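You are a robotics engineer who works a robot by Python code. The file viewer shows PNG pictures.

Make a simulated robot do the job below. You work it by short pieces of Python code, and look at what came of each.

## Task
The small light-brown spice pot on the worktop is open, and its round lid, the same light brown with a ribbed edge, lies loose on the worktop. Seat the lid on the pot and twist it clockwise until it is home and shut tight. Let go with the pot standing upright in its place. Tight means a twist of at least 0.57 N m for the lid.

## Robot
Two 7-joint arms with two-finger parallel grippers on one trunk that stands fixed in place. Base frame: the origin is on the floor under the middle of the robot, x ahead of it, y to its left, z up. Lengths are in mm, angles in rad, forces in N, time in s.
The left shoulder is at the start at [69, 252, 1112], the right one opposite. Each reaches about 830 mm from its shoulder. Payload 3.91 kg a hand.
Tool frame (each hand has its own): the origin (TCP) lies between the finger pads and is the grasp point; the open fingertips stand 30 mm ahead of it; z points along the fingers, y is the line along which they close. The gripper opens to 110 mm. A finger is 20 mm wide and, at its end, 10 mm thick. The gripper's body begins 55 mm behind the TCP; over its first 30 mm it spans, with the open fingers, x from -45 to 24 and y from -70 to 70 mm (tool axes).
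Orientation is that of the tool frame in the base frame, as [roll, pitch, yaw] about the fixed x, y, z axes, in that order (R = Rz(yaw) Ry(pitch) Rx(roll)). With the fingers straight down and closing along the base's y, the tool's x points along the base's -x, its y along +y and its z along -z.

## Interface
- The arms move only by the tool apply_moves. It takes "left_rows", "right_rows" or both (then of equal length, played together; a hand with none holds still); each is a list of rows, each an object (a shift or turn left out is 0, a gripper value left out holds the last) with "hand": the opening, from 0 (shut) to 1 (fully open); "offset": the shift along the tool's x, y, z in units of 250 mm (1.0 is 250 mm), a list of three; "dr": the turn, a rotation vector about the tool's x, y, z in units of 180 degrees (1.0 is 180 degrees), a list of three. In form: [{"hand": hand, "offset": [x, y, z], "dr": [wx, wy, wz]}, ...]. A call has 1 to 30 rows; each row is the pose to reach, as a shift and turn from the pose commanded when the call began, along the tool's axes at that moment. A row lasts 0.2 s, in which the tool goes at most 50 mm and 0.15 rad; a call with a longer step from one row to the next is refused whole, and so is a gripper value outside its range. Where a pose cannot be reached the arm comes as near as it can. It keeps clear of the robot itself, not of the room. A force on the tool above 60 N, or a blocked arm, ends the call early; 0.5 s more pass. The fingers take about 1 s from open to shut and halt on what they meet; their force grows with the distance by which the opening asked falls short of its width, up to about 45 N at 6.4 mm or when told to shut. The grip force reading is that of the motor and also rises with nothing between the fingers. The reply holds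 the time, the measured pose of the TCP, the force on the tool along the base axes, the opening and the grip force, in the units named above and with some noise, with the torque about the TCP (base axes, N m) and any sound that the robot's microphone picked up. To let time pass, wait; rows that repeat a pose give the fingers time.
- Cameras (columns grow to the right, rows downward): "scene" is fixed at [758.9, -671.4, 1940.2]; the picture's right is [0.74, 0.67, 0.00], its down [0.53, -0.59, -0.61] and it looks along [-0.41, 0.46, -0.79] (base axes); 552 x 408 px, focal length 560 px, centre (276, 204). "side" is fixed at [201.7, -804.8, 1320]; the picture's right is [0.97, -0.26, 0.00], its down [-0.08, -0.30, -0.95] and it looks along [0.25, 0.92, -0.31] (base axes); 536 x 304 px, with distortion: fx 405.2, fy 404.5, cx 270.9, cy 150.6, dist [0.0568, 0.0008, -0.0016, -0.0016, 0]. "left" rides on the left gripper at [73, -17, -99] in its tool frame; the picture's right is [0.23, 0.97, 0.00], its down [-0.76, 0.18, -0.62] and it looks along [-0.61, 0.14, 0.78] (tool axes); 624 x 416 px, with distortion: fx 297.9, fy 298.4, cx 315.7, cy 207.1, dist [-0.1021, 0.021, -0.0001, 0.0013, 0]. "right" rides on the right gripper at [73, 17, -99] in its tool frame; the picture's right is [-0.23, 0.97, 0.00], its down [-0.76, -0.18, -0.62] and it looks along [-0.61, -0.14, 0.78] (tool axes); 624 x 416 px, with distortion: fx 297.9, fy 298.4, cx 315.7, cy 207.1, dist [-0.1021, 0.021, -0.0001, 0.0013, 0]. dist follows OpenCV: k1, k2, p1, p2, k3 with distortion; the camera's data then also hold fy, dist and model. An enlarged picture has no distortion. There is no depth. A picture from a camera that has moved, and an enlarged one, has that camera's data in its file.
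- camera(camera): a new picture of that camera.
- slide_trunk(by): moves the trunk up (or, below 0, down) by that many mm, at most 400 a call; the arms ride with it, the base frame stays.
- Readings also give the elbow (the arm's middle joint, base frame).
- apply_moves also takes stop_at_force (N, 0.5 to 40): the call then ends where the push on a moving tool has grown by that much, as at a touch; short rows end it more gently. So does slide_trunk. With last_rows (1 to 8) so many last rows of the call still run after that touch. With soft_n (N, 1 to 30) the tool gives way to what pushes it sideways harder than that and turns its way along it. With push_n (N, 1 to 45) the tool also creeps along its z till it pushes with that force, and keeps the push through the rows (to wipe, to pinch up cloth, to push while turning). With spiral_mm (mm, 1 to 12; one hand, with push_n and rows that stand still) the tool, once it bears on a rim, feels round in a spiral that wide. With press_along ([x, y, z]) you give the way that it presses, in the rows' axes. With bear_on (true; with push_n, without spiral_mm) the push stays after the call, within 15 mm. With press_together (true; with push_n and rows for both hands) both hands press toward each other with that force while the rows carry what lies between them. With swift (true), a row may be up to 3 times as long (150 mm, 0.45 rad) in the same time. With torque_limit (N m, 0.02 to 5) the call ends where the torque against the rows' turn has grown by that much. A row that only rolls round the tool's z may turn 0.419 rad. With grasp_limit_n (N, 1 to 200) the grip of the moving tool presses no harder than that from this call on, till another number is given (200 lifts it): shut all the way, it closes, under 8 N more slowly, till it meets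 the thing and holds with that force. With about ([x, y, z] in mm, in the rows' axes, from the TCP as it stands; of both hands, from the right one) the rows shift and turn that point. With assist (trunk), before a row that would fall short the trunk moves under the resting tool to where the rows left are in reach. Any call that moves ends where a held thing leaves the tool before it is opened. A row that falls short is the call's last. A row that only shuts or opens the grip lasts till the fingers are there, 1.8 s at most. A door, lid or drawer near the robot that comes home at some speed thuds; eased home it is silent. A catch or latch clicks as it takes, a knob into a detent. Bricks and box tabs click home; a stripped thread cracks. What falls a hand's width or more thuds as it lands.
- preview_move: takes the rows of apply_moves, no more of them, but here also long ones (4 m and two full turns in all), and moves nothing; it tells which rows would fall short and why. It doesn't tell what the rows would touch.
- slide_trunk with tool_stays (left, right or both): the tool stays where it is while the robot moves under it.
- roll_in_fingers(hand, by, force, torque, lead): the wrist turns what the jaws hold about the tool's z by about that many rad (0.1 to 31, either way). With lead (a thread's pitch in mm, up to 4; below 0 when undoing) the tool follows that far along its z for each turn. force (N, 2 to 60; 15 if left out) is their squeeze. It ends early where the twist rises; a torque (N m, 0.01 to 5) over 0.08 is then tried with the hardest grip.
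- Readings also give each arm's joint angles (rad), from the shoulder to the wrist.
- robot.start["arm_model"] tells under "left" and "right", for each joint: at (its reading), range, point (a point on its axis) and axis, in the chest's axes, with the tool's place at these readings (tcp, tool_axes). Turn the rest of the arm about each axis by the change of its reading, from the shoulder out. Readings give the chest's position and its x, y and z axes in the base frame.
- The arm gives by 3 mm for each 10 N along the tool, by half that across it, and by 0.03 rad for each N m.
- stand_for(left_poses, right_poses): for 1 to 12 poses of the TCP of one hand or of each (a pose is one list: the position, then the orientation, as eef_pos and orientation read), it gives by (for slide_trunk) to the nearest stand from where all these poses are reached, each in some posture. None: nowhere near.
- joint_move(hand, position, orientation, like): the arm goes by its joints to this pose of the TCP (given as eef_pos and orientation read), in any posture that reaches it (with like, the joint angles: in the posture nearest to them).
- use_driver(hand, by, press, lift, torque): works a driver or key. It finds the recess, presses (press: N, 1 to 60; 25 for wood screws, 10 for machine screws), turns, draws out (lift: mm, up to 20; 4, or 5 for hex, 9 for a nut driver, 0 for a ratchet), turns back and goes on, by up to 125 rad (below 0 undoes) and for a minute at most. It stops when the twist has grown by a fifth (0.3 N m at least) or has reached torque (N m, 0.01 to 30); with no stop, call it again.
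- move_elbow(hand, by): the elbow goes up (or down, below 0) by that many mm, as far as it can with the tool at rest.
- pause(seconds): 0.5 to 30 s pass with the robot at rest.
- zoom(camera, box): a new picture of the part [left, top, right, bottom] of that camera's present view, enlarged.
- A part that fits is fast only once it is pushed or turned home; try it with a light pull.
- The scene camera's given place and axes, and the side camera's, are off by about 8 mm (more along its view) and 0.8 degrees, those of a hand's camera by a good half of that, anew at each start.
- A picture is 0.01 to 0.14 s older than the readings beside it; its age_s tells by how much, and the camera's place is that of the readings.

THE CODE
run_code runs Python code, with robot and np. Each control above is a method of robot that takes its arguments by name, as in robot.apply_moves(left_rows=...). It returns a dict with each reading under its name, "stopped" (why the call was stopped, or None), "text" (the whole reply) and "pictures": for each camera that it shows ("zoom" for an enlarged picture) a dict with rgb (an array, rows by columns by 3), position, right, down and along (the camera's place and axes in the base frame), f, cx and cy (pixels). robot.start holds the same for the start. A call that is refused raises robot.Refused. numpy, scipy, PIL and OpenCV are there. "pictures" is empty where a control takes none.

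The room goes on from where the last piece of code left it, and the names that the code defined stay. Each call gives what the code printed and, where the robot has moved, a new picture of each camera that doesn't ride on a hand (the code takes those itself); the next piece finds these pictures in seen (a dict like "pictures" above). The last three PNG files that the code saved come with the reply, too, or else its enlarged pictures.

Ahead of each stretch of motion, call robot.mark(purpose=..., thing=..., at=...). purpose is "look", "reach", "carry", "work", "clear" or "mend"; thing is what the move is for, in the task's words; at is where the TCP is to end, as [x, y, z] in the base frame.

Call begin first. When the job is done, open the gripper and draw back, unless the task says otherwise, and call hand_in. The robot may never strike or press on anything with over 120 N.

Request:
begin()

```text
The code runs in /workdir/runs/start0.
clock: 0.0
left_eef_pos: [365.5, -17.1, 1271.8]
left_orientation: [3.141, 0.0, -3.139]
left_ft_force: [-0.3, 0.2, -1.2]
left_wrist_torque: [0.02, -0.01, 0.02]
left_width: 110.0
left_finger_force: 0.0
left_joint angles: [2.697, 0.091, -1.225, 1.386, -0.97, 2.011, -1.593]
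left_elbow: [334.3, 254.5, 1316.3]
right_eef_pos: [270.5, -337.1, 1269.2]
right_orientation: [-3.141, 0.0, -3.142]
right_ft_force: [0.4, -0.5, 0.0]
right_wrist_torque: [0.0, 0.04, 0.0]
right_width: 109.8
right_finger_force: 0.1
right_joint angles: [0.679, 2.201, 0.649, 1.943, -0.602, 1.946, -2.403]
right_elbow: [54.4, -513.5, 1326.6]
trunk travel left (down, up): [-377.0, 138.0]
chest position: [50.2, -0.7, 1122.1]
chest axes: [[0.8761, 0.0, -0.4822], [0.0, 1.0, 0.0], [0.4822, 0.0, 0.8761]]
at 0 s; pictures: scene, side
```

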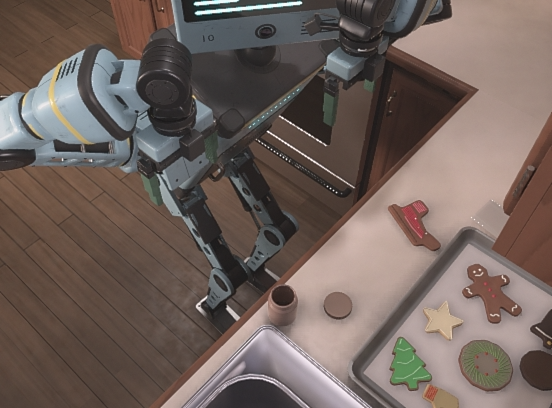

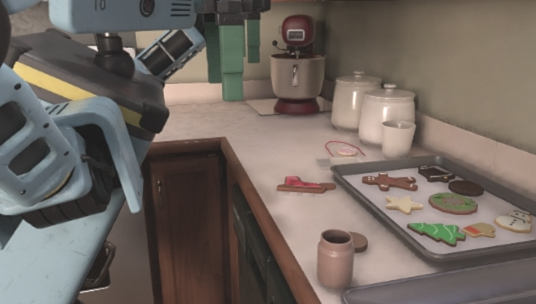

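```python
from PIL import Image
import cv2
print(robot.start.keys())
print(robot.start['arm_model'])
def save(p,name): Image.fromarray(p['rgb']).save(name)
z1=robot.zoom(camera='scene',box=[255,265,365,345])['pictures']['zoom']; save(z1,'z1.png')
z2=robot.zoom(camera='side',box=[295,215,395,300])['pictures']['zoom']; save(z2,'z2.png')
print({k:v for k,v in z1.items() if k!='rgb'}, z1['rgb'].shape)
print({k:v for k,v in z2.items() if k!='rgb'}, z2['rgb'].shape)
```

```text
dict_keys(['stopped', 'text', 'clock', 'left_eef_pos', 'left_orientation', 'left_ft_force', 'left_wrist_torque', 'left_width', 'left_finger_force', 'left_joint angles', 'left_elbow', 'right_eef_pos', 'right_orientation', 'right_ft_force', 'right_wrist_torque', 'right_width', 'right_finger_force', 'right_joint angles', 'right_elbow', 'trunk travel left (down, up)', 'chest position', 'chest axes', 'pictures', 'arm_model'])
{'left': {'at': [2.69618, 0.09006, -1.22487, 1.38649, -0.97058, 2.00992, -1.59366], 'range': [[-1.15192, 2.96706], [-0.40143, 2.56563], [-2.56563, 2.56563], [0.03491, 2.51327], [-2.86234, 2.86234], [-2.00713, 2.00713], [-3.00197, 3.00197]], 'point': [[20.0, 182.0, 0.0], [20.0, 252.0, 0.0], [62.8, 261.0, 89.7], [154.7, 253.8, 305.8], [150.5, 172.7, 368.8], [111.6, -16.3, 448.8], [138.1, -16.3, 400.7]], 'axis': [[0.0, -1.0, 0.0], [-0.9025, 0.0, 0.4308], [-0.429, -0.0899, -0.8988], [0.8621, -0.3376, -0.3778], [0.1863, 0.9046, -0.3834], [0.8758, 0.024, 0.482], [-0.4822, 0.0005, 0.8761]], 'slides': [False, False, False, False, False, False, False], 'tcp': [203.2, -16.4, 282.4], 'tool_axes': [[-0.8761, -0.0012, -0.4822], [-0.0008, 1.0, -0.001], [0.4822, -0.0005, -0.8761]]}, 'right': {'at': [0.67963, 2.20156, 0.64961, 1.94325, -0.60214, 1.94622, -2.40332], 'range': [[-1.15192, 2.96706], [-0.40143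, 2.56563], [-2.56563, 2.56563], [0.03491, 2.51327], [-2.86234, 2.86234], [-2.00713, 2.00713], [-3.00197, 3.00197]], 'point': [[20.0, -182.0, 0.0], [20.0, -252.0, 0.0], [-17.0, -332.6, 45.8], [-94.0, -510.1, 179.1], [-59.1, -467.2, 265.7], [29.9, -336.4, 402.1], [56.4, -336.4, 354.0]], 'axis': [[0.0, -1.0, 0.0], [-0.7778, 0.0, -0.6285], [-0.3706, -0.8076, 0.4587], [-0.8747, 0.4696, 0.1201], [0.4259, 0.6262, 0.6531], [-0.5896, 0.7396, -0.3246], [0.4823, 0.0, -0.876]], 'slides': [False, False, False, False, False, False, False], 'tcp': [121.5, -336.4, 235.7], 'tool_axes': [[-0.876, 0.0, -0.4823], [0.0, 1.0, 0.0], [0.4823, 0.0, -0.876]]}}
{'position': array([ 758.9, -671.4, 1940.2]), 'right': array([0.7432, 0.6691, 0.    ]), 'down': array([ 0.5283, -0.5868, -0.6136]), 'along': array([-0.4106,  0.456 , -0.7896]), 'f': 2812.6, 'cx': 105.4, 'cy': -302.8, 'age_s': 0.071} (408, 552, 3)
{'position': array([ 201.7, -804.8, 1320. ]), 'right': array([ 0.9654, -0.2606,  0.    ]), 'down': array([-0.0801, -0.2967, -0.9516]), 'along': array([ 0.248 ,  0.9187, -0.3073]), 'f': 1468.4, 'cx': 0.5, 'cy': -232.8, 'age_s': 0.075} (306, 536, 3)
at 0 s; pictures: z1.png, z2.png
```

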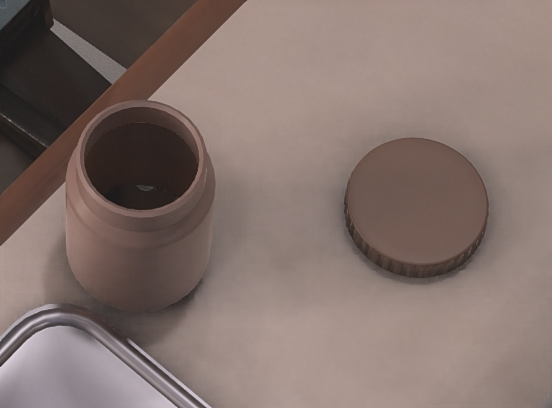

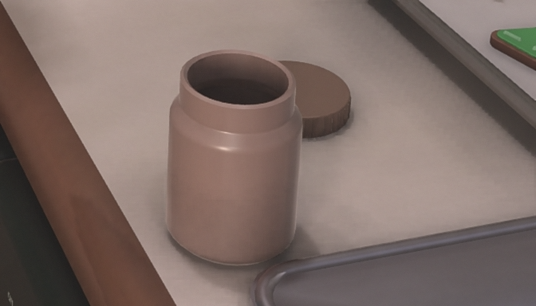

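```python
pl=robot.camera(camera='left')['pictures']['left']; save(pl,'l.png')
pr=robot.camera(camera='right')['pictures']['right']; save(pr,'r.png')
for p in (pl,pr): print({k:v for k,v in p.items() if k!='rgb'})
```

```text
{'position': array([ 291.9,  -32.8, 1369.1]), 'right': array([-2.287e-01,  9.735e-01,  6.000e-04]), 'down': array([0.7619, 0.1787, 0.6226]), 'along': array([ 0.606 ,  0.1429, -0.7825]), 'f': 297.9, 'cx': 315.7, 'cy': 207.1, 'fy': 298.4, 'dist': array([-1.021e-01,  2.100e-02, -1.000e-04,  1.300e-03,  0.000e+00]), 'model': 'radial', 'age_s': 0.089}
{'position': array([ 197.2, -319. , 1369.6]), 'right': array([2.274e-01, 9.738e-01, 8.000e-04]), 'down': array([ 0.7615, -0.1783,  0.6231]), 'along': array([ 0.6069, -0.1411, -0.7821]), 'f': 297.9, 'cx': 315.7, 'cy': 207.1, 'fy': 298.4, 'dist': array([-1.021e-01,  2.100e-02, -1.000e-04,  1.300e-03,  0.000e+00]), 'model': 'radial', 'age_s': 0.063}
at 0 s; pictures: l.png, r.png
```

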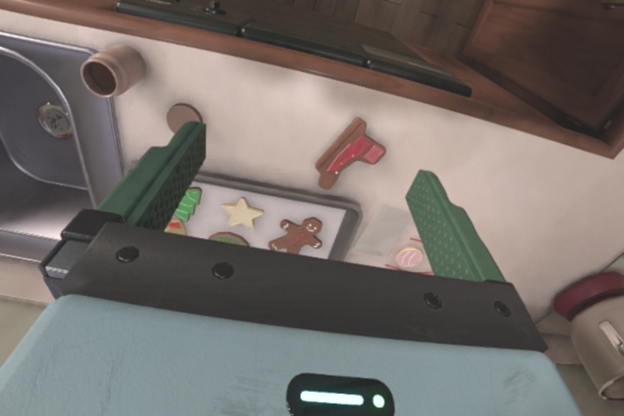

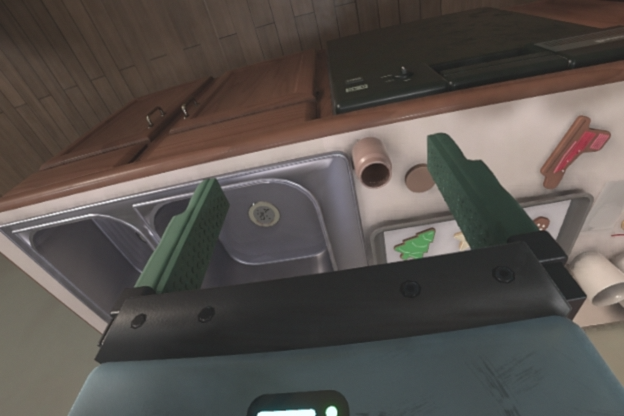

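```python
z3=robot.zoom(camera='left',box=[70,35,220,135])['pictures']['zoom']; save(z3,'z3.png')
z4=robot.zoom(camera='right',box=[340,125,445,200])['pictures']['zoom']; save(z4,'z4.png')
for p in (z3,z4): print({k:v for k,v in p.items() if k!='rgb'},p['rgb'].shape)
```

```text
{'position': array([ 291.9,  -32.8, 1369.1]), 'right': array([-2.287e-01,  9.735e-01,  6.000e-04]), 'down': array([0.7619, 0.1787, 0.6226]), 'along': array([ 0.606 ,  0.1429, -0.7825]), 'f': 1054.1, 'cx': 966.5, 'cy': 672.8, 'age_s': 0.089} (414, 624, 3)
{'position': array([ 197.2, -319. , 1369.6]), 'right': array([2.274e-01, 9.738e-01, 8.000e-04]), 'down': array([ 0.7615, -0.1783,  0.6231]), 'along': array([ 0.6069, -0.1411, -0.7821]), 'f': 1601.5, 'cx': -109.9, 'cy': 452.1, 'age_s': 0.063} (414, 624, 3)
at 0 s; pictures: z3.png, z4.png
```

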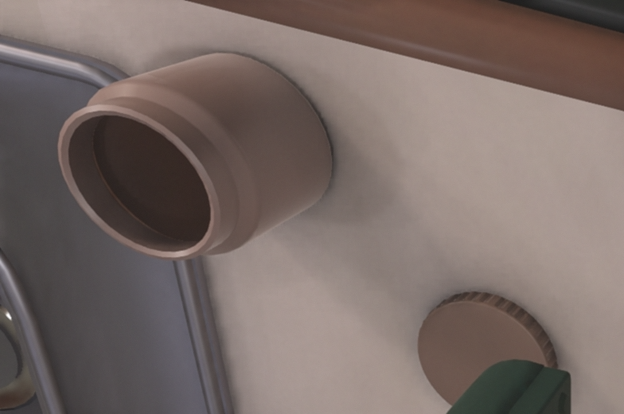

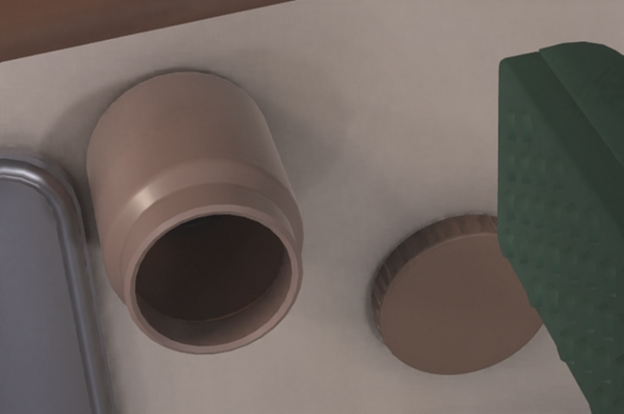

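```python
from scipy.optimize import least_squares
from scipy.spatial.transform import Rotation as Rot
def ray(p,u,v):
    if 'dist' in p and p['dist'] is not None:
        K=np.array([[p['f'],0,p['cx']],[0,p.get('fy',p['f']),p['cy']],[0,0,1]])
        x,y=cv2.undistortPoints(np.array([[[u,v]]],float),K,np.array(p['dist'],float))[0,0]
    else: x,y=(u-p['cx'])/p['f'],(v-p['cy'])/p['f']
    d=x*p['right']+y*p['down']+p['along']; return np.array(p['position']),d/np.linalg.norm(d)
def proj(p,P):
    D=np.atleast_2d(P)-p['position']; z=D@p['along']; x=D@p['right']/z; y=D@p['down']/z
    if 'dist' in p and p['dist'] is not None:
        k1,k2,p1,p2,k3=p['dist']; r2=x*x+y*y; s=1+k1*r2+k2*r2*r2+k3*r2**3
        x,y=x*s+2*p1*x*y+p2*(r2+2*x*x), y*s+p1*(r2+2*y*y)+2*p2*x*y
    return np.c_[p['cx']+p['f']*x,p['cy']+p.get('fy',p['f'])*y]
def tri(obs):
    A=np.zeros((3,3));b=np.zeros(3);R=[]
    for p,u,v in obs:
        o,d=ray(p,u,v);M=np.eye(3)-np.outer(d,d);A+=M;b+=M@o;R.append((M,o))
    X=np.linalg.solve(A,b);return X,[np.round(M@(X-o),1) for M,o in R]
def onz(p,u,v,z):
    o,d=ray(p,u,v);return o+d*(z-o[2])/d[2]
print(tri([(z1,142,158),(z2,237.5,79),(z3,138,182),(z4,213,279)]))
print(tri([(z3,138,182),(z4,213,279)]))
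print(tri([(z1,417,201),(z2,296,89),(z3,485,361),(z4,464,304)]))
print(tri([(z3,485,361),(z4,464,304)]))
```

```text
(array([ 440.14905892, -284.50882905, 1000.18371273]), [array([11.7, -0.5, -4.4]), array([-6.6,  4.9,  2.8]), array([-1.5, -6.6,  3.8]), array([-3.7,  2.3, -2.3])])
(array([ 448.16676141, -284.73376237,  989.5434558 ]), [array([ 3. , -1.1,  1.9]), array([-3. ,  1.1, -1.9])])
(array([ 510.73855252, -200.39685359,  936.91111394]), [array([11.5, -1.3, -3.6]), array([-8.3,  5.8,  2.3]), array([ 0.4, -7.9,  3.1]), array([-3.7,  3.4, -1.8])])
(array([ 520.79588888, -198.7970004 ,  922.62019537]), [array([ 3.7, -1.4,  2.4]), array([-3.7,  1.4, -2.4])])
at 0 s; pictures: none, as the robot has not moved
```

```python
a=robot.zoom(camera='scene',box=[100,50,270,220])['pictures']['zoom']; save(a,'a.png')
b=robot.zoom(camera='scene',box=[280,0,430,135])['pictures']['zoom']; save(b,'b.png')
c=robot.zoom(camera='side',box=[160,0,320,110])['pictures']['zoom']; save(c,'c.png')
for W in (900,910,920):
    print(W,'edge',onz(z1,0,212,W),onz(z1,205,0,W),onz(z2,0,105,W),onz(z2,120,305,W),onz(pr,340,115,W),onz(pl,300,52,W))
for zz in (985,995):
    print('rim',[np.linalg.norm(onz(z1,79,158,zz)-onz(z1,205,158,zz))],np.linalg.norm(onz(z2,180,79,zz)-onz(z2,295,79,zz)))
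print('lid',np.linalg.norm(onz(z1,346,201,925)-onz(z1,488,201,925)))
```

```text
900 edge [ 364.74423564 -298.2721175   900.        ] [ 360.88226796 -165.04841435  900.        ] [ 384.67322211 -125.94008701  900.        ] [ 392.05040183 -299.62228488  900.        ] [ 383.91281292 -321.59528408  900.        ] [380.71948617 -35.22989066 900.        ]
910 edge [ 368.53346622 -301.85919578  910.        ] [ 364.7086257  -169.91624347  910.        ] [ 380.31671682 -142.10341827  910.        ] [ 387.51824941 -311.65032572  910.        ] [ 379.93681606 -321.54001824  910.        ] [378.82608421 -35.17809167 910.        ]
920 edge [ 372.32269679 -305.44627406  920.        ] [ 368.53498344 -174.7840726   920.        ] [ 375.96021154 -158.26674953  920.        ] [ 382.98609698 -323.67836655  920.        ] [ 375.96081919 -321.48475239  920.        ] [376.93268224 -35.12629268 920.        ]
rim [np.float64(48.074305695939756)] 51.50524740827568
rim [np.float64(47.57101522592366)] 49.96777733638689
lid 56.981660718957066
at 0 s; pictures: a.png, b.png, c.png
```

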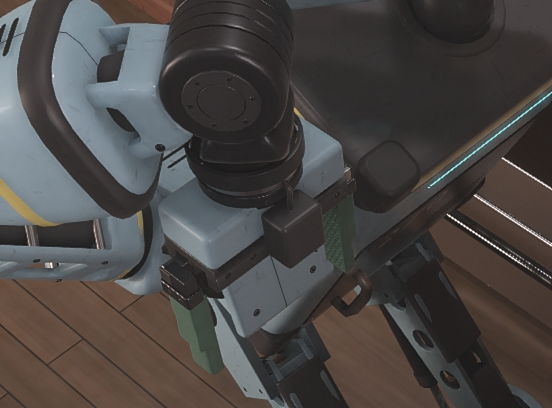

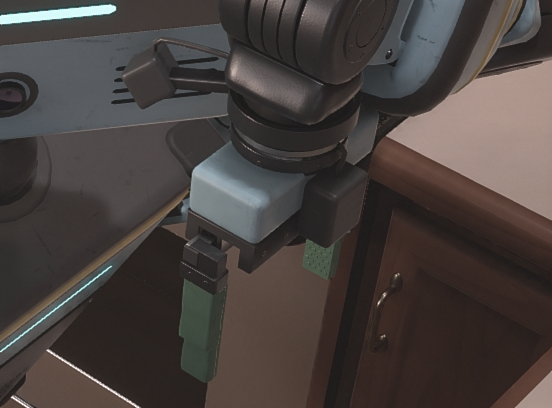

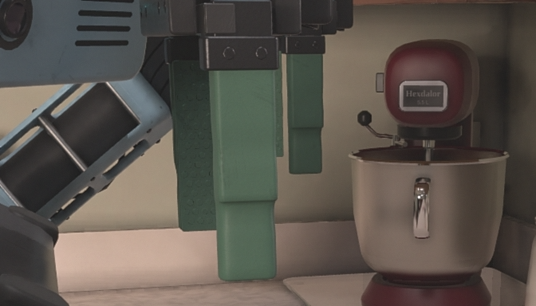

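```python
s1=robot.zoom(camera='scene',box=[375,185,535,350])['pictures']['zoom']
s2=robot.zoom(camera='side',box=[265,160,440,250])['pictures']['zoom']
s3=robot.zoom(camera='left',box=[200,105,410,260])['pictures']['zoom']
s4=robot.zoom(camera='right',box=[500,100,624,200])['pictures']['zoom']
def save2(p,name,k=2):
    Image.fromarray(p['rgb']).resize((p['rgb'].shape[1]*k,p['rgb'].shape[0]*k),Image.LANCZOS).save(name)
save2(s1,'a.png');save2(s2,'b.png');save2(s3,'c.png')
print(proj(c,[[260.5,-402.1,1239.2],[280.5,-402.1,1239.2],[355.5,-82.1,1241.8],[375.5,-82.1,1241.8]]))
print(proj(a,[[260.5,-402.1,1239.2],[280.5,-402.1,1239.2]]),proj(b,[[355.5,-82.1,1241.8],[375.5,-82.1,1241.8],[355.5,37.9,1241.8],[375.5,37.9,1241.8]]))
```

```text
[[219.75972604 287.99623963]
 [274.3988528  285.17006283]
 [291.22891248 180.74253506]
 [321.71033719 179.86848415]]
[[203.93405812 383.04299936]
 [224.11156509 399.4553942 ]] [[199.56637698 392.47246818]
 [226.68528262 408.89841847]
 [321.73633412 289.62246103]
 [348.389603   304.35956507]]
at 0 s; pictures: a.png, b.png, c.png
```

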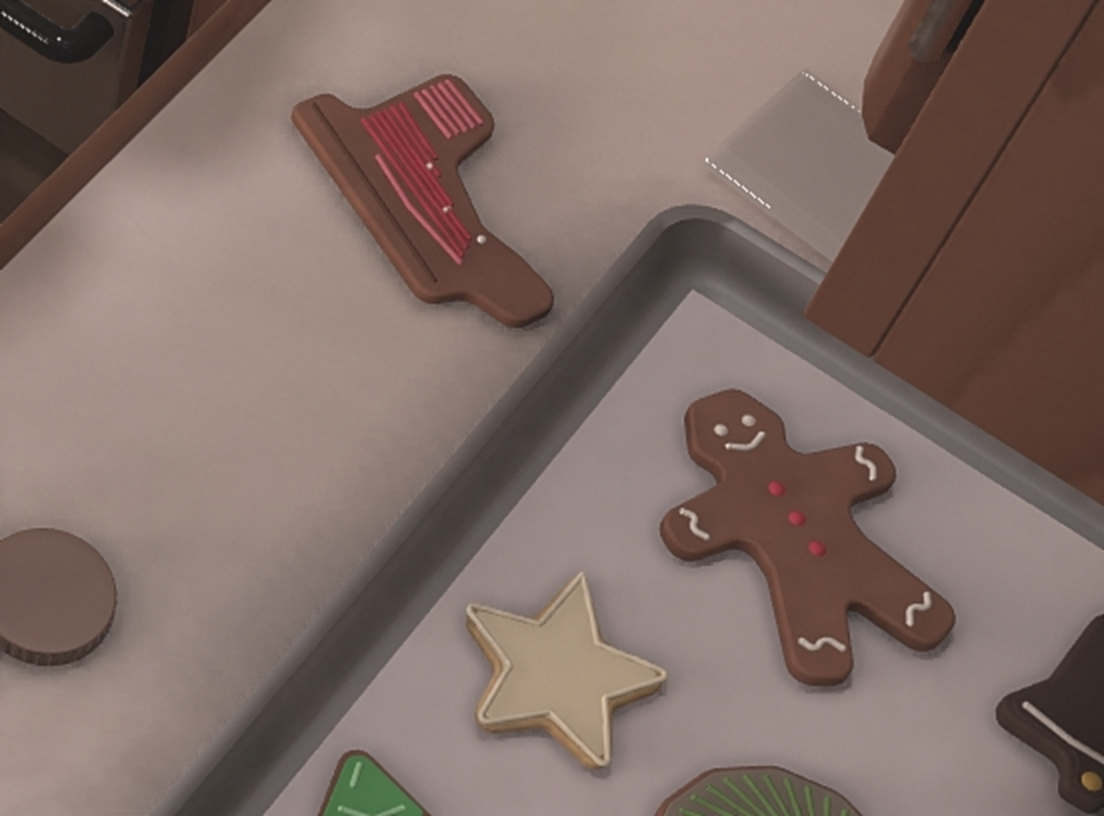

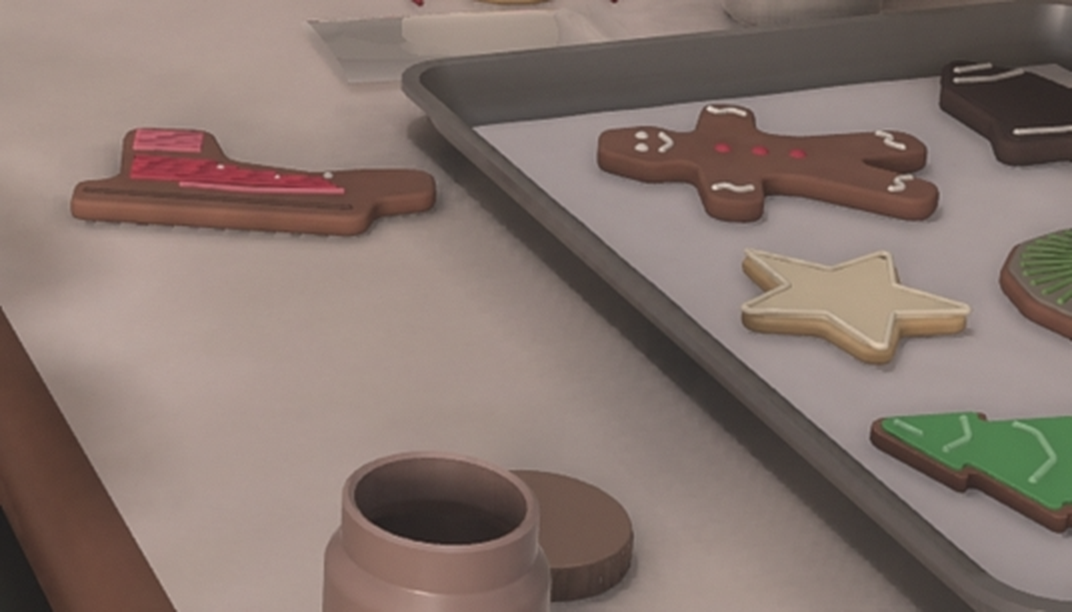

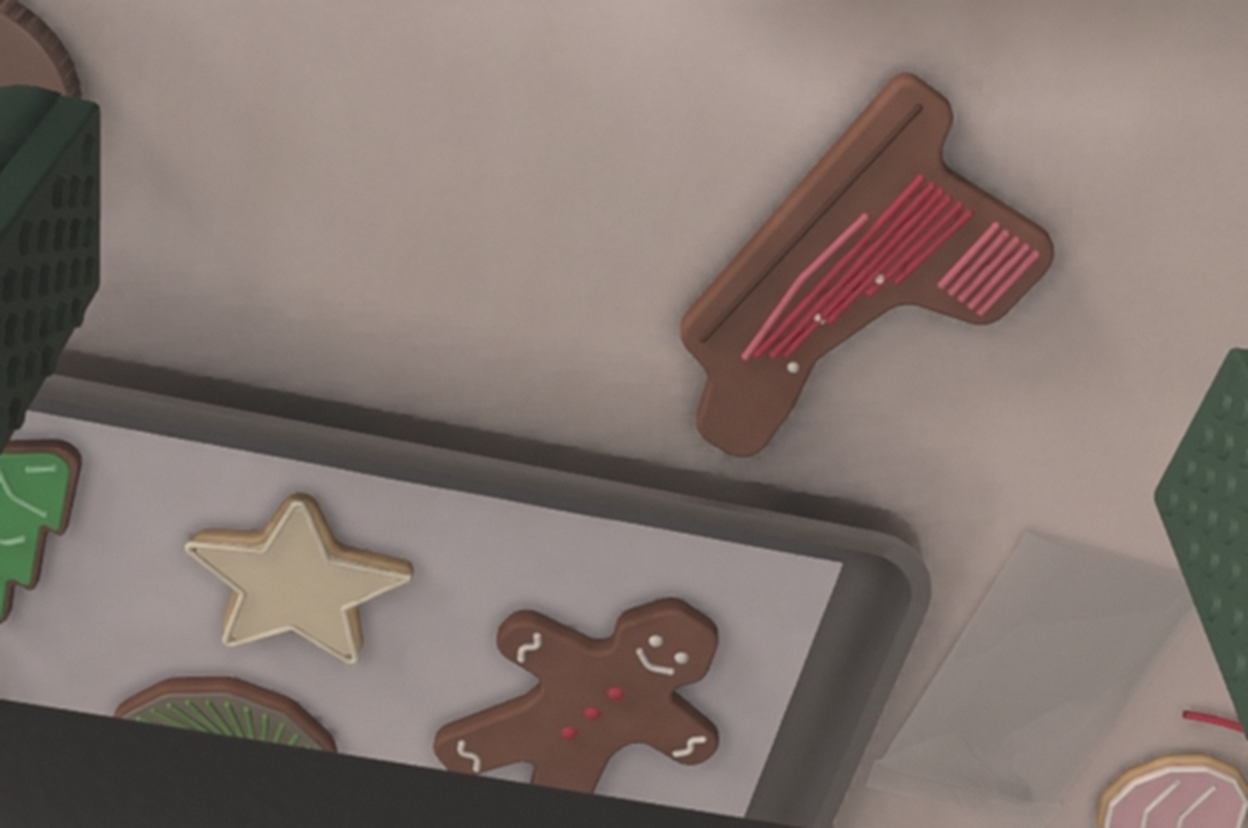

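```python
cside,ascene,bscene=c,a,b
s5=robot.zoom(camera='right',box=[230,185,300,240])['pictures']['zoom']
s6=robot.zoom(camera='left',box=[25,90,95,150])['pictures']['zoom']
s7=robot.zoom(camera='right',box=[380,180,600,270])['pictures']['zoom']
save2(s4,'a.png');save2(s7,'b.png')
Image.fromarray(np.hstack([s5['rgb'],s6['rgb']])).save('c.png')
```

```text
at 0 s; pictures: a.png, b.png, c.png
```

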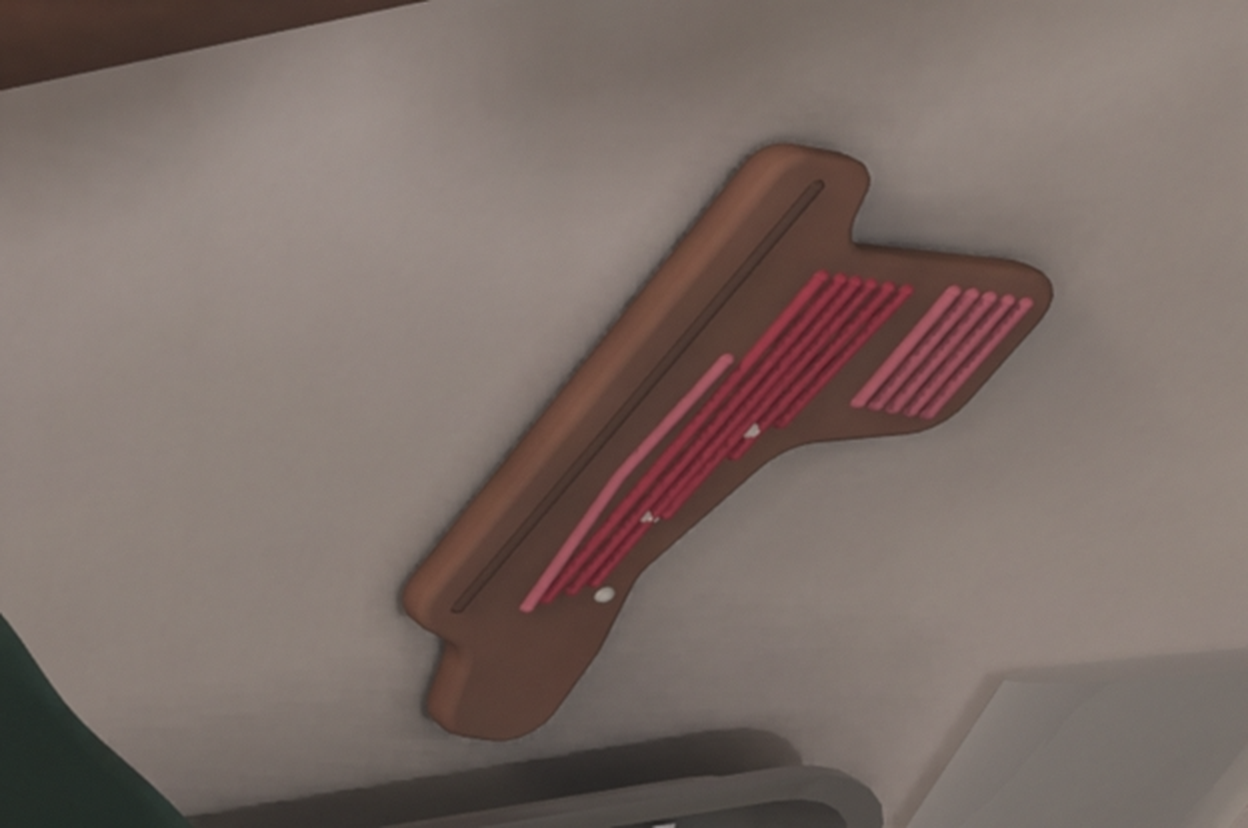

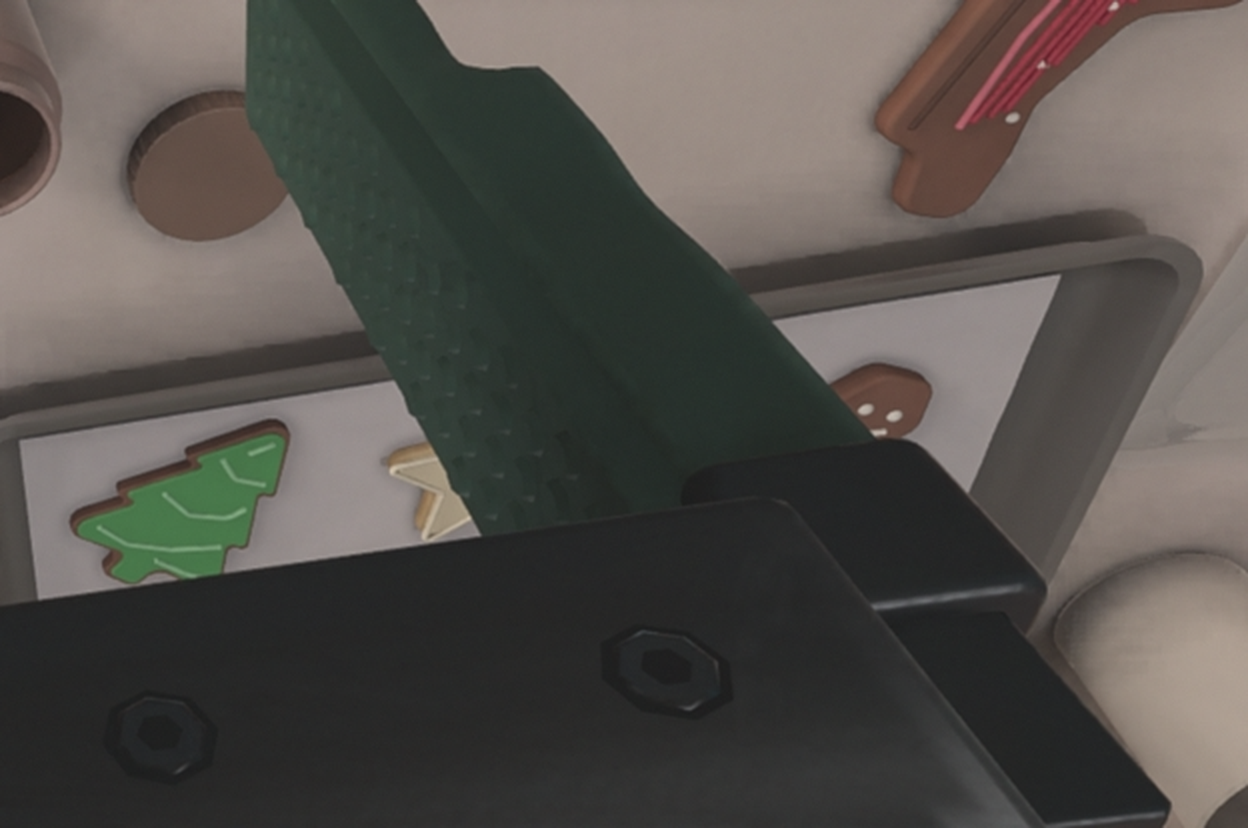

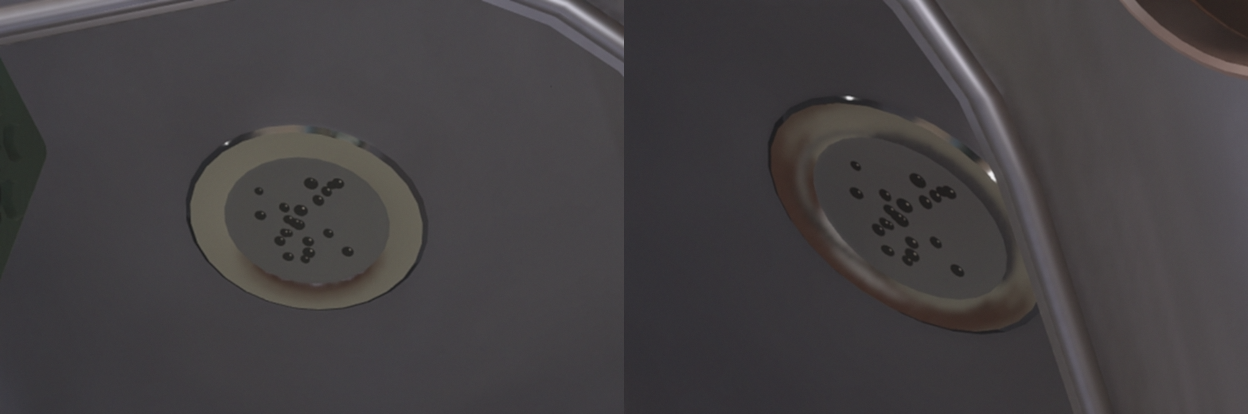

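```python
def corr(p,e):
    q=dict(p); M=np.c_[p['right'],p['down'],p['along']]
    q['position']=p['position']+M@e[:3]
    M2=M@Rot.from_rotvec(e[3:]).as_matrix()
    q['right'],q['down'],q['along']=M2.T; return q
H=lambda u,v:(u/2,v/2)
OBS={ # name: list of (cam, pic, u, v, sigma_mm)
'rim':[('scene',z1,142,158),('side',z2,237.5,79),('left',z3,138,182),('right',z4,213,279)],
'lid':[('scene',z1,417,201),('left',z3,485,361),('right',z4,464,304)],
'dot':[('scene',s1,*H(481,239)),('side',s2,*H(328,175)),('left',s3,*H(793,367)),('right',s4,*H(604,594))],
'dot3':[('scene',s1,*H(429,165)),('side',s2,*H(220,167)),('left',s3,*H(880,280)),('right',s4,*H(752,431))],
'line':[('scene',s1,*H(315,104)),('side',s2,*H(85,190)),('left',s3,*H(919,107)),('right',s4,*H(820,185))],
'eye1':[('scene',s1,*H(720,430)),('side',s2,*H(641,147)),('left',s3,*H(656,641)),('right',s7,*H(866,410))],
'eye2':[('scene',s1,*H(748,421)),('side',s2,*H(641,135)),('left',s3,*H(681,658)),('right',s7,*H(894,415))],
'but3':[('scene',s1,*H(817,549)),('side',s2,*H(798,154)),('left',s3,*H(569,733))],
'corner':[('scene',s1,*H(693,290)),('side',s2,*H(474,126)),('left',s3,*H(842,563)),('right',s7,*H(1060,275))],
'star1':[('scene',s1,*H(470,608)),('side',s2,*H(745,311)),('left',s3,*H(298,503)),('right',s7,*H(440,441))][:3],
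'star2':[('scene',s1,*H(480,720)),('side',s2,*H(882,346)),('left',s3,*H(189,546)),('right',s7,*H(392,468))],
'star3':[('scene',s1,*H(603,763)),('side',s2,*H(966,309)),('left',s3,*H(226,643)),('right',s7,*H(427,538))],
'dr1':[('right',s5,259,191),('left',s6,855-624,166)],
'dr2':[('right',s5,348,251),('left',s6,957-624,270)],
}
KNOWN=[('side',cside,247,279.5,[270.5,-402.1,1239.2],1.5),('side',cside,305.5,173.8,[365.5,-82.1,1241.8],1.5),
('scene',ascene,205,368,[270.5,-402.1,1239.2],2),('scene',bscene,195,376,[365.5,-82.1,1241.8],2)]
CAMS=['scene','side','left','right']
def BA(OBS,KNOWN,verbose=True):
    names=list(OBS); X0=[tri([o[1:4] for o in OBS[n]])[0] for n in names]
    def res(x):
        E={c:x[6*i:6*i+6] for i,c in enumerate(CAMS)}; r=[]
        for c in CAMS:
            k=1 if c in('scene','side') else .55
            r+=list(E[c][:3]/(np.array([5,5,8])*k))+list(E[c][3:]/(np.radians(.5)*k))
        for j,n in enumerate(names):
            X=x[24+3*j:27+3*j]
            for o in OBS[n]:
                c,p,u,v=o[:4]; q=corr(p,E[c]); d=(X-q['position'])@q['along']
                r+=list((proj(q,X)[0]-[u,v])*d/p['f']/(o[4] if len(o)>4 else .6))
        for c,p,u,v,X,s in KNOWN:
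            q=corr(p,E[c]); d=(np.array(X)-q['position'])@q['along']
            r+=list((proj(q,np.array(X))[0]-[u,v])*d/p['f']/s)
        return np.array(r)
    s=least_squares(res,np.r_[np.zeros(24),np.ravel(X0)],x_scale='jac')
    cov=np.linalg.inv(s.jac.T@s.jac); sd=np.sqrt(np.diag(cov))
    E={c:s.x[6*i:6*i+6] for i,c in enumerate(CAMS)}; P={n:s.x[24+3*j:27+3*j] for j,n in enumerate(names)}
    if verbose:
        print('cost',s.cost,len(s.fun),np.abs(s.fun).max())
        for c in CAMS: print(c,E[c][:3].round(1),np.degrees(E[c][3:]).round(2))
        for j,n in enumerate(names): print(n,P[n].round(1),sd[24+3*j:27+3*j].round(1))
    return E,P
E,P=BA(OBS,KNOWN)
```

```text
cost 12.817692295523049 130 1.4786637443978008
scene [ 1.  3. -6.] [-0.74  0.52 -0.04]
side [-0.2 -0.2  4. ] [-0.34 -0.07  0.53]
left [-2.3  1.5 -5.1] [-0.16  0.05  0.02]
right [-1.6 -3.1 -5.1] [ 0.12 -0.03 -0.15]
rim [ 445.3 -286.3  991.6] [1.4 1.6 2. ]
lid [ 517.7 -200.1  924.8] [1.8 1.8 2.6]
dot [555.6  65.4 925.3] [2.  2.7 2.8]
dot3 [516.3  83.5 926.3] [1.9 2.8 2.8]
line [457.9  77.6 926. ] [1.7 2.7 2.7]
eye1 [684.3  46.7 929.9] [2.5 2.7 2.9]
eye2 [690.7  58.5 929.7] [2.6 2.8 2.9]
but3 [742.1  23.7 929.1] [2.8 2.7 3. ]
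corner [638.7 108.4 920.1] [2.4 3.  3. ]
star1 [650.6 -92.7 926.6] [2.3 2.2 2.7]
star2 [ 680.2 -130.8  926.4] [2.4 2.1 2.7]
star3 [ 725.3 -114.4  927. ] [2.6 2.2 2.8]
dr1 [ 652.  -589.2  744.2] [4.  3.9 5.8]
dr2 [ 686.7 -566.8  744.2] [4.1 3.7 5.7]
at 0 s; pictures: none, as the robot has not moved
```

```python
def circ(c,r,n=120):
    t=np.linspace(0,2*np.pi,n); return np.c_[c[0]+r*np.cos(t),c[1]+r*np.sin(t),np.full(n,c[2])]
def overlay(p,curves,k=2):
    im=cv2.resize(p['rgb'],None,fx=k,fy=k,interpolation=cv2.INTER_CUBIC)
    for C in curves:
        for u,v in proj(p,C): 
            if abs(u)<5e3 and abs(v)<5e3: cv2.circle(im,(int(round((u)*k)),int(round((v)*k))),1,(0,255,0),-1)
    return im
q2=corr(z2,E['side']);q1=corr(z1,E['scene']);q3=corr(z3,E['left']);q4=corr(z4,E['right'])
pc=P['rim'];lc=P['lid']
cur=[circ(pc,24.5,60),circ([pc[0],pc[1],914],28.5,60),circ([pc[0],pc[1],970],28.5,60),circ([pc[0],pc[1],980],24.5,60),circ(lc,28.3,60),circ([lc[0],lc[1],913],28.3,60)]
Image.fromarray(overlay(q2,cur)).save('a.png');Image.fromarray(overlay(q1,cur)).save('b.png');Image.fromarray(overlay(q4,cur)).save('c.png')
print(onz(q1,0,212,913),onz(q1,245,0,913),onz(q2,18,0,913),onz(q2,175,305,913),onz(q4,0,62,913),onz(q4,290,0,913))
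```

```text
[ 392.52335689 -310.93210336  913.        ] [ 402.25678726 -168.81817532  913.        ] [415.76877151 -41.97333346 913.        ] [ 403.63101196 -324.74680528  913.        ] [ 404.73774512 -334.77938119  913.        ] [ 404.74496659 -246.7728348   913.        ]
at 0 s; pictures: a.png, b.png, c.png
```

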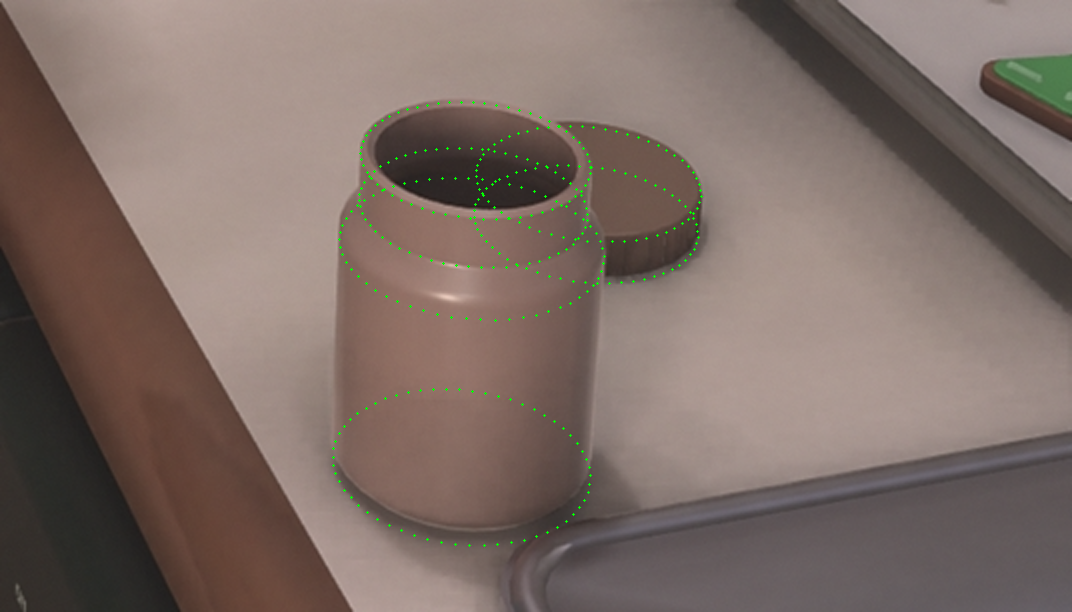

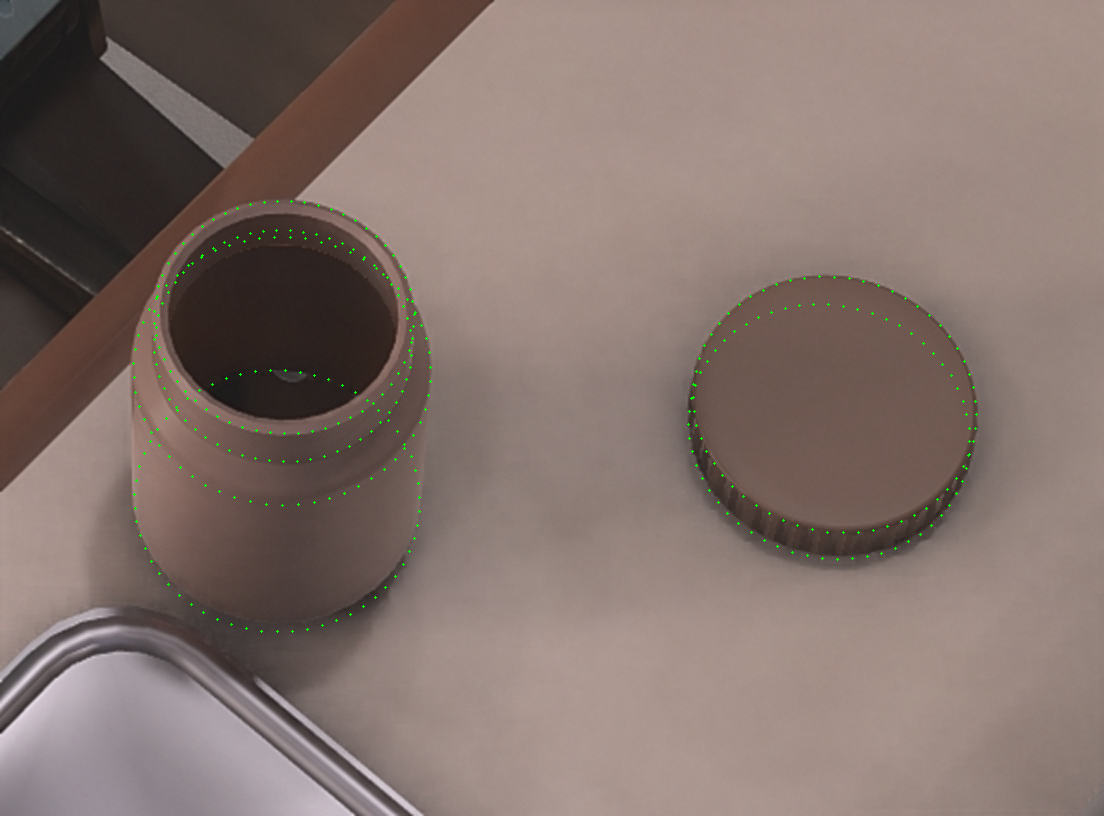

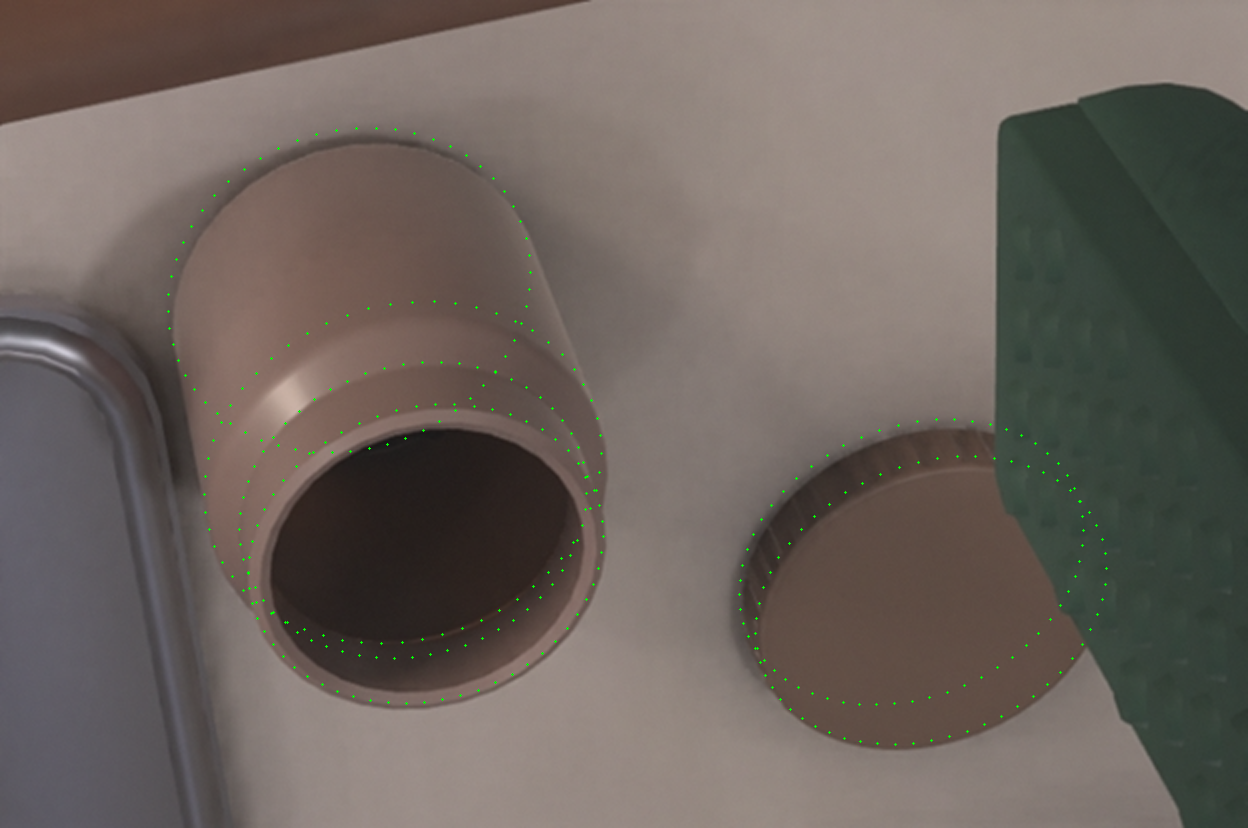

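```python
W=915.
def pose(r,h): return np.array(r[h+'_eef_pos'],float),Rot.from_euler('xyz',r[h+'_orientation']).as_matrix()
def row(p0,R0,p,R,hand=None):
    d={'offset':list(map(float,R0.T@(np.array(p)-p0)/250)),'dr':list(map(float,Rot.from_matrix(R0.T@R).as_rotvec()/np.pi))}
    if hand is not None: d['hand']=float(hand)
    return d
def Rdown(yaw): return Rot.from_euler('z',yaw).as_matrix()@np.diag([-1.,1,-1])
def Rside(psi,th,up=True):
    z=np.array([np.cos(psi)*np.cos(th),np.sin(psi)*np.cos(th),-np.sin(th)])
    x=np.array([0,0,1.])-z*z[2]; x/=np.linalg.norm(x)
    if not up: x=-x
    return np.c_[x,np.cross(z,x),z]
last=robot.start
pL0,RL0=pose(last,'left');pR0,RR0=pose(last,'right')
pot=np.array([445.3,-286.3,992]);lid=np.array([518,-200,926.])
for psi in (-40,-50,-60):
  for up in (True,):
    R=Rside(np.radians(psi),np.radians(12),up); g=np.array([pot[0],pot[1],W+40])-12*R[:,2]; pre=g-70*R[:,2]+[0,0,15]
    r=robot.preview_move(left_rows=[row(pL0,RL0,pre,R),row(pL0,RL0,g,R)])
    print(psi,up,r['text']); print([k for k in r])
for yaw in (0,30,60):
    R=Rdown(np.radians(yaw))
    r=robot.preview_move(right_rows=[row(pR0,RR0,lid+[0,0,100],R),row(pR0,RR0,lid+[0,0,21],R),row(pR0,RR0,lid+[0,0,120],R),row(pR0,RR0,pot+[0,0,28],R)])
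    print(yaw,r['text'])
```

```text
-40 True left hand would fall short: row 1, 2 (row 1: joint 5 at its end (1 is at the shoulder); short by 47.0 mm and 0.349 rad; another posture of the arm reaches the last pose; with assist the robot looks for a place from which the rows are in reach)
['stopped', 'text', 'left hand would fall short', 'pictures']
-50 True left hand would fall short: row 1, 2 (row 1: joint 5 at its end (1 is at the shoulder); short by 40.0 mm and 0.279 rad; another posture of the arm reaches the last pose; with assist the robot looks for a place from which the rows are in reach)
['stopped', 'text', 'left hand would fall short', 'pictures']
-60 True left hand would fall short: row 1, 2 (row 1: joint 5 at its end (1 is at the shoulder); short by 13.0 mm and 0.087 rad; another posture of the arm reaches the last pose; with assist the robot looks for a place from which the rows are in reach)
['stopped', 'text', 'left hand would fall short', 'pictures']
0 every row is in reach
30 every row is in reach
60 right hand would fall short: row 1, 2, 3, 4 (row 1: joint 1, 6, 7 at its end (1 is at the shoulder); short by 31.0 mm and 0.087 rad; another posture of the arm reaches the last pose; with assist the robot looks for a place from which the rows are in reach)
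at 0 s; pictures: scene, side
```

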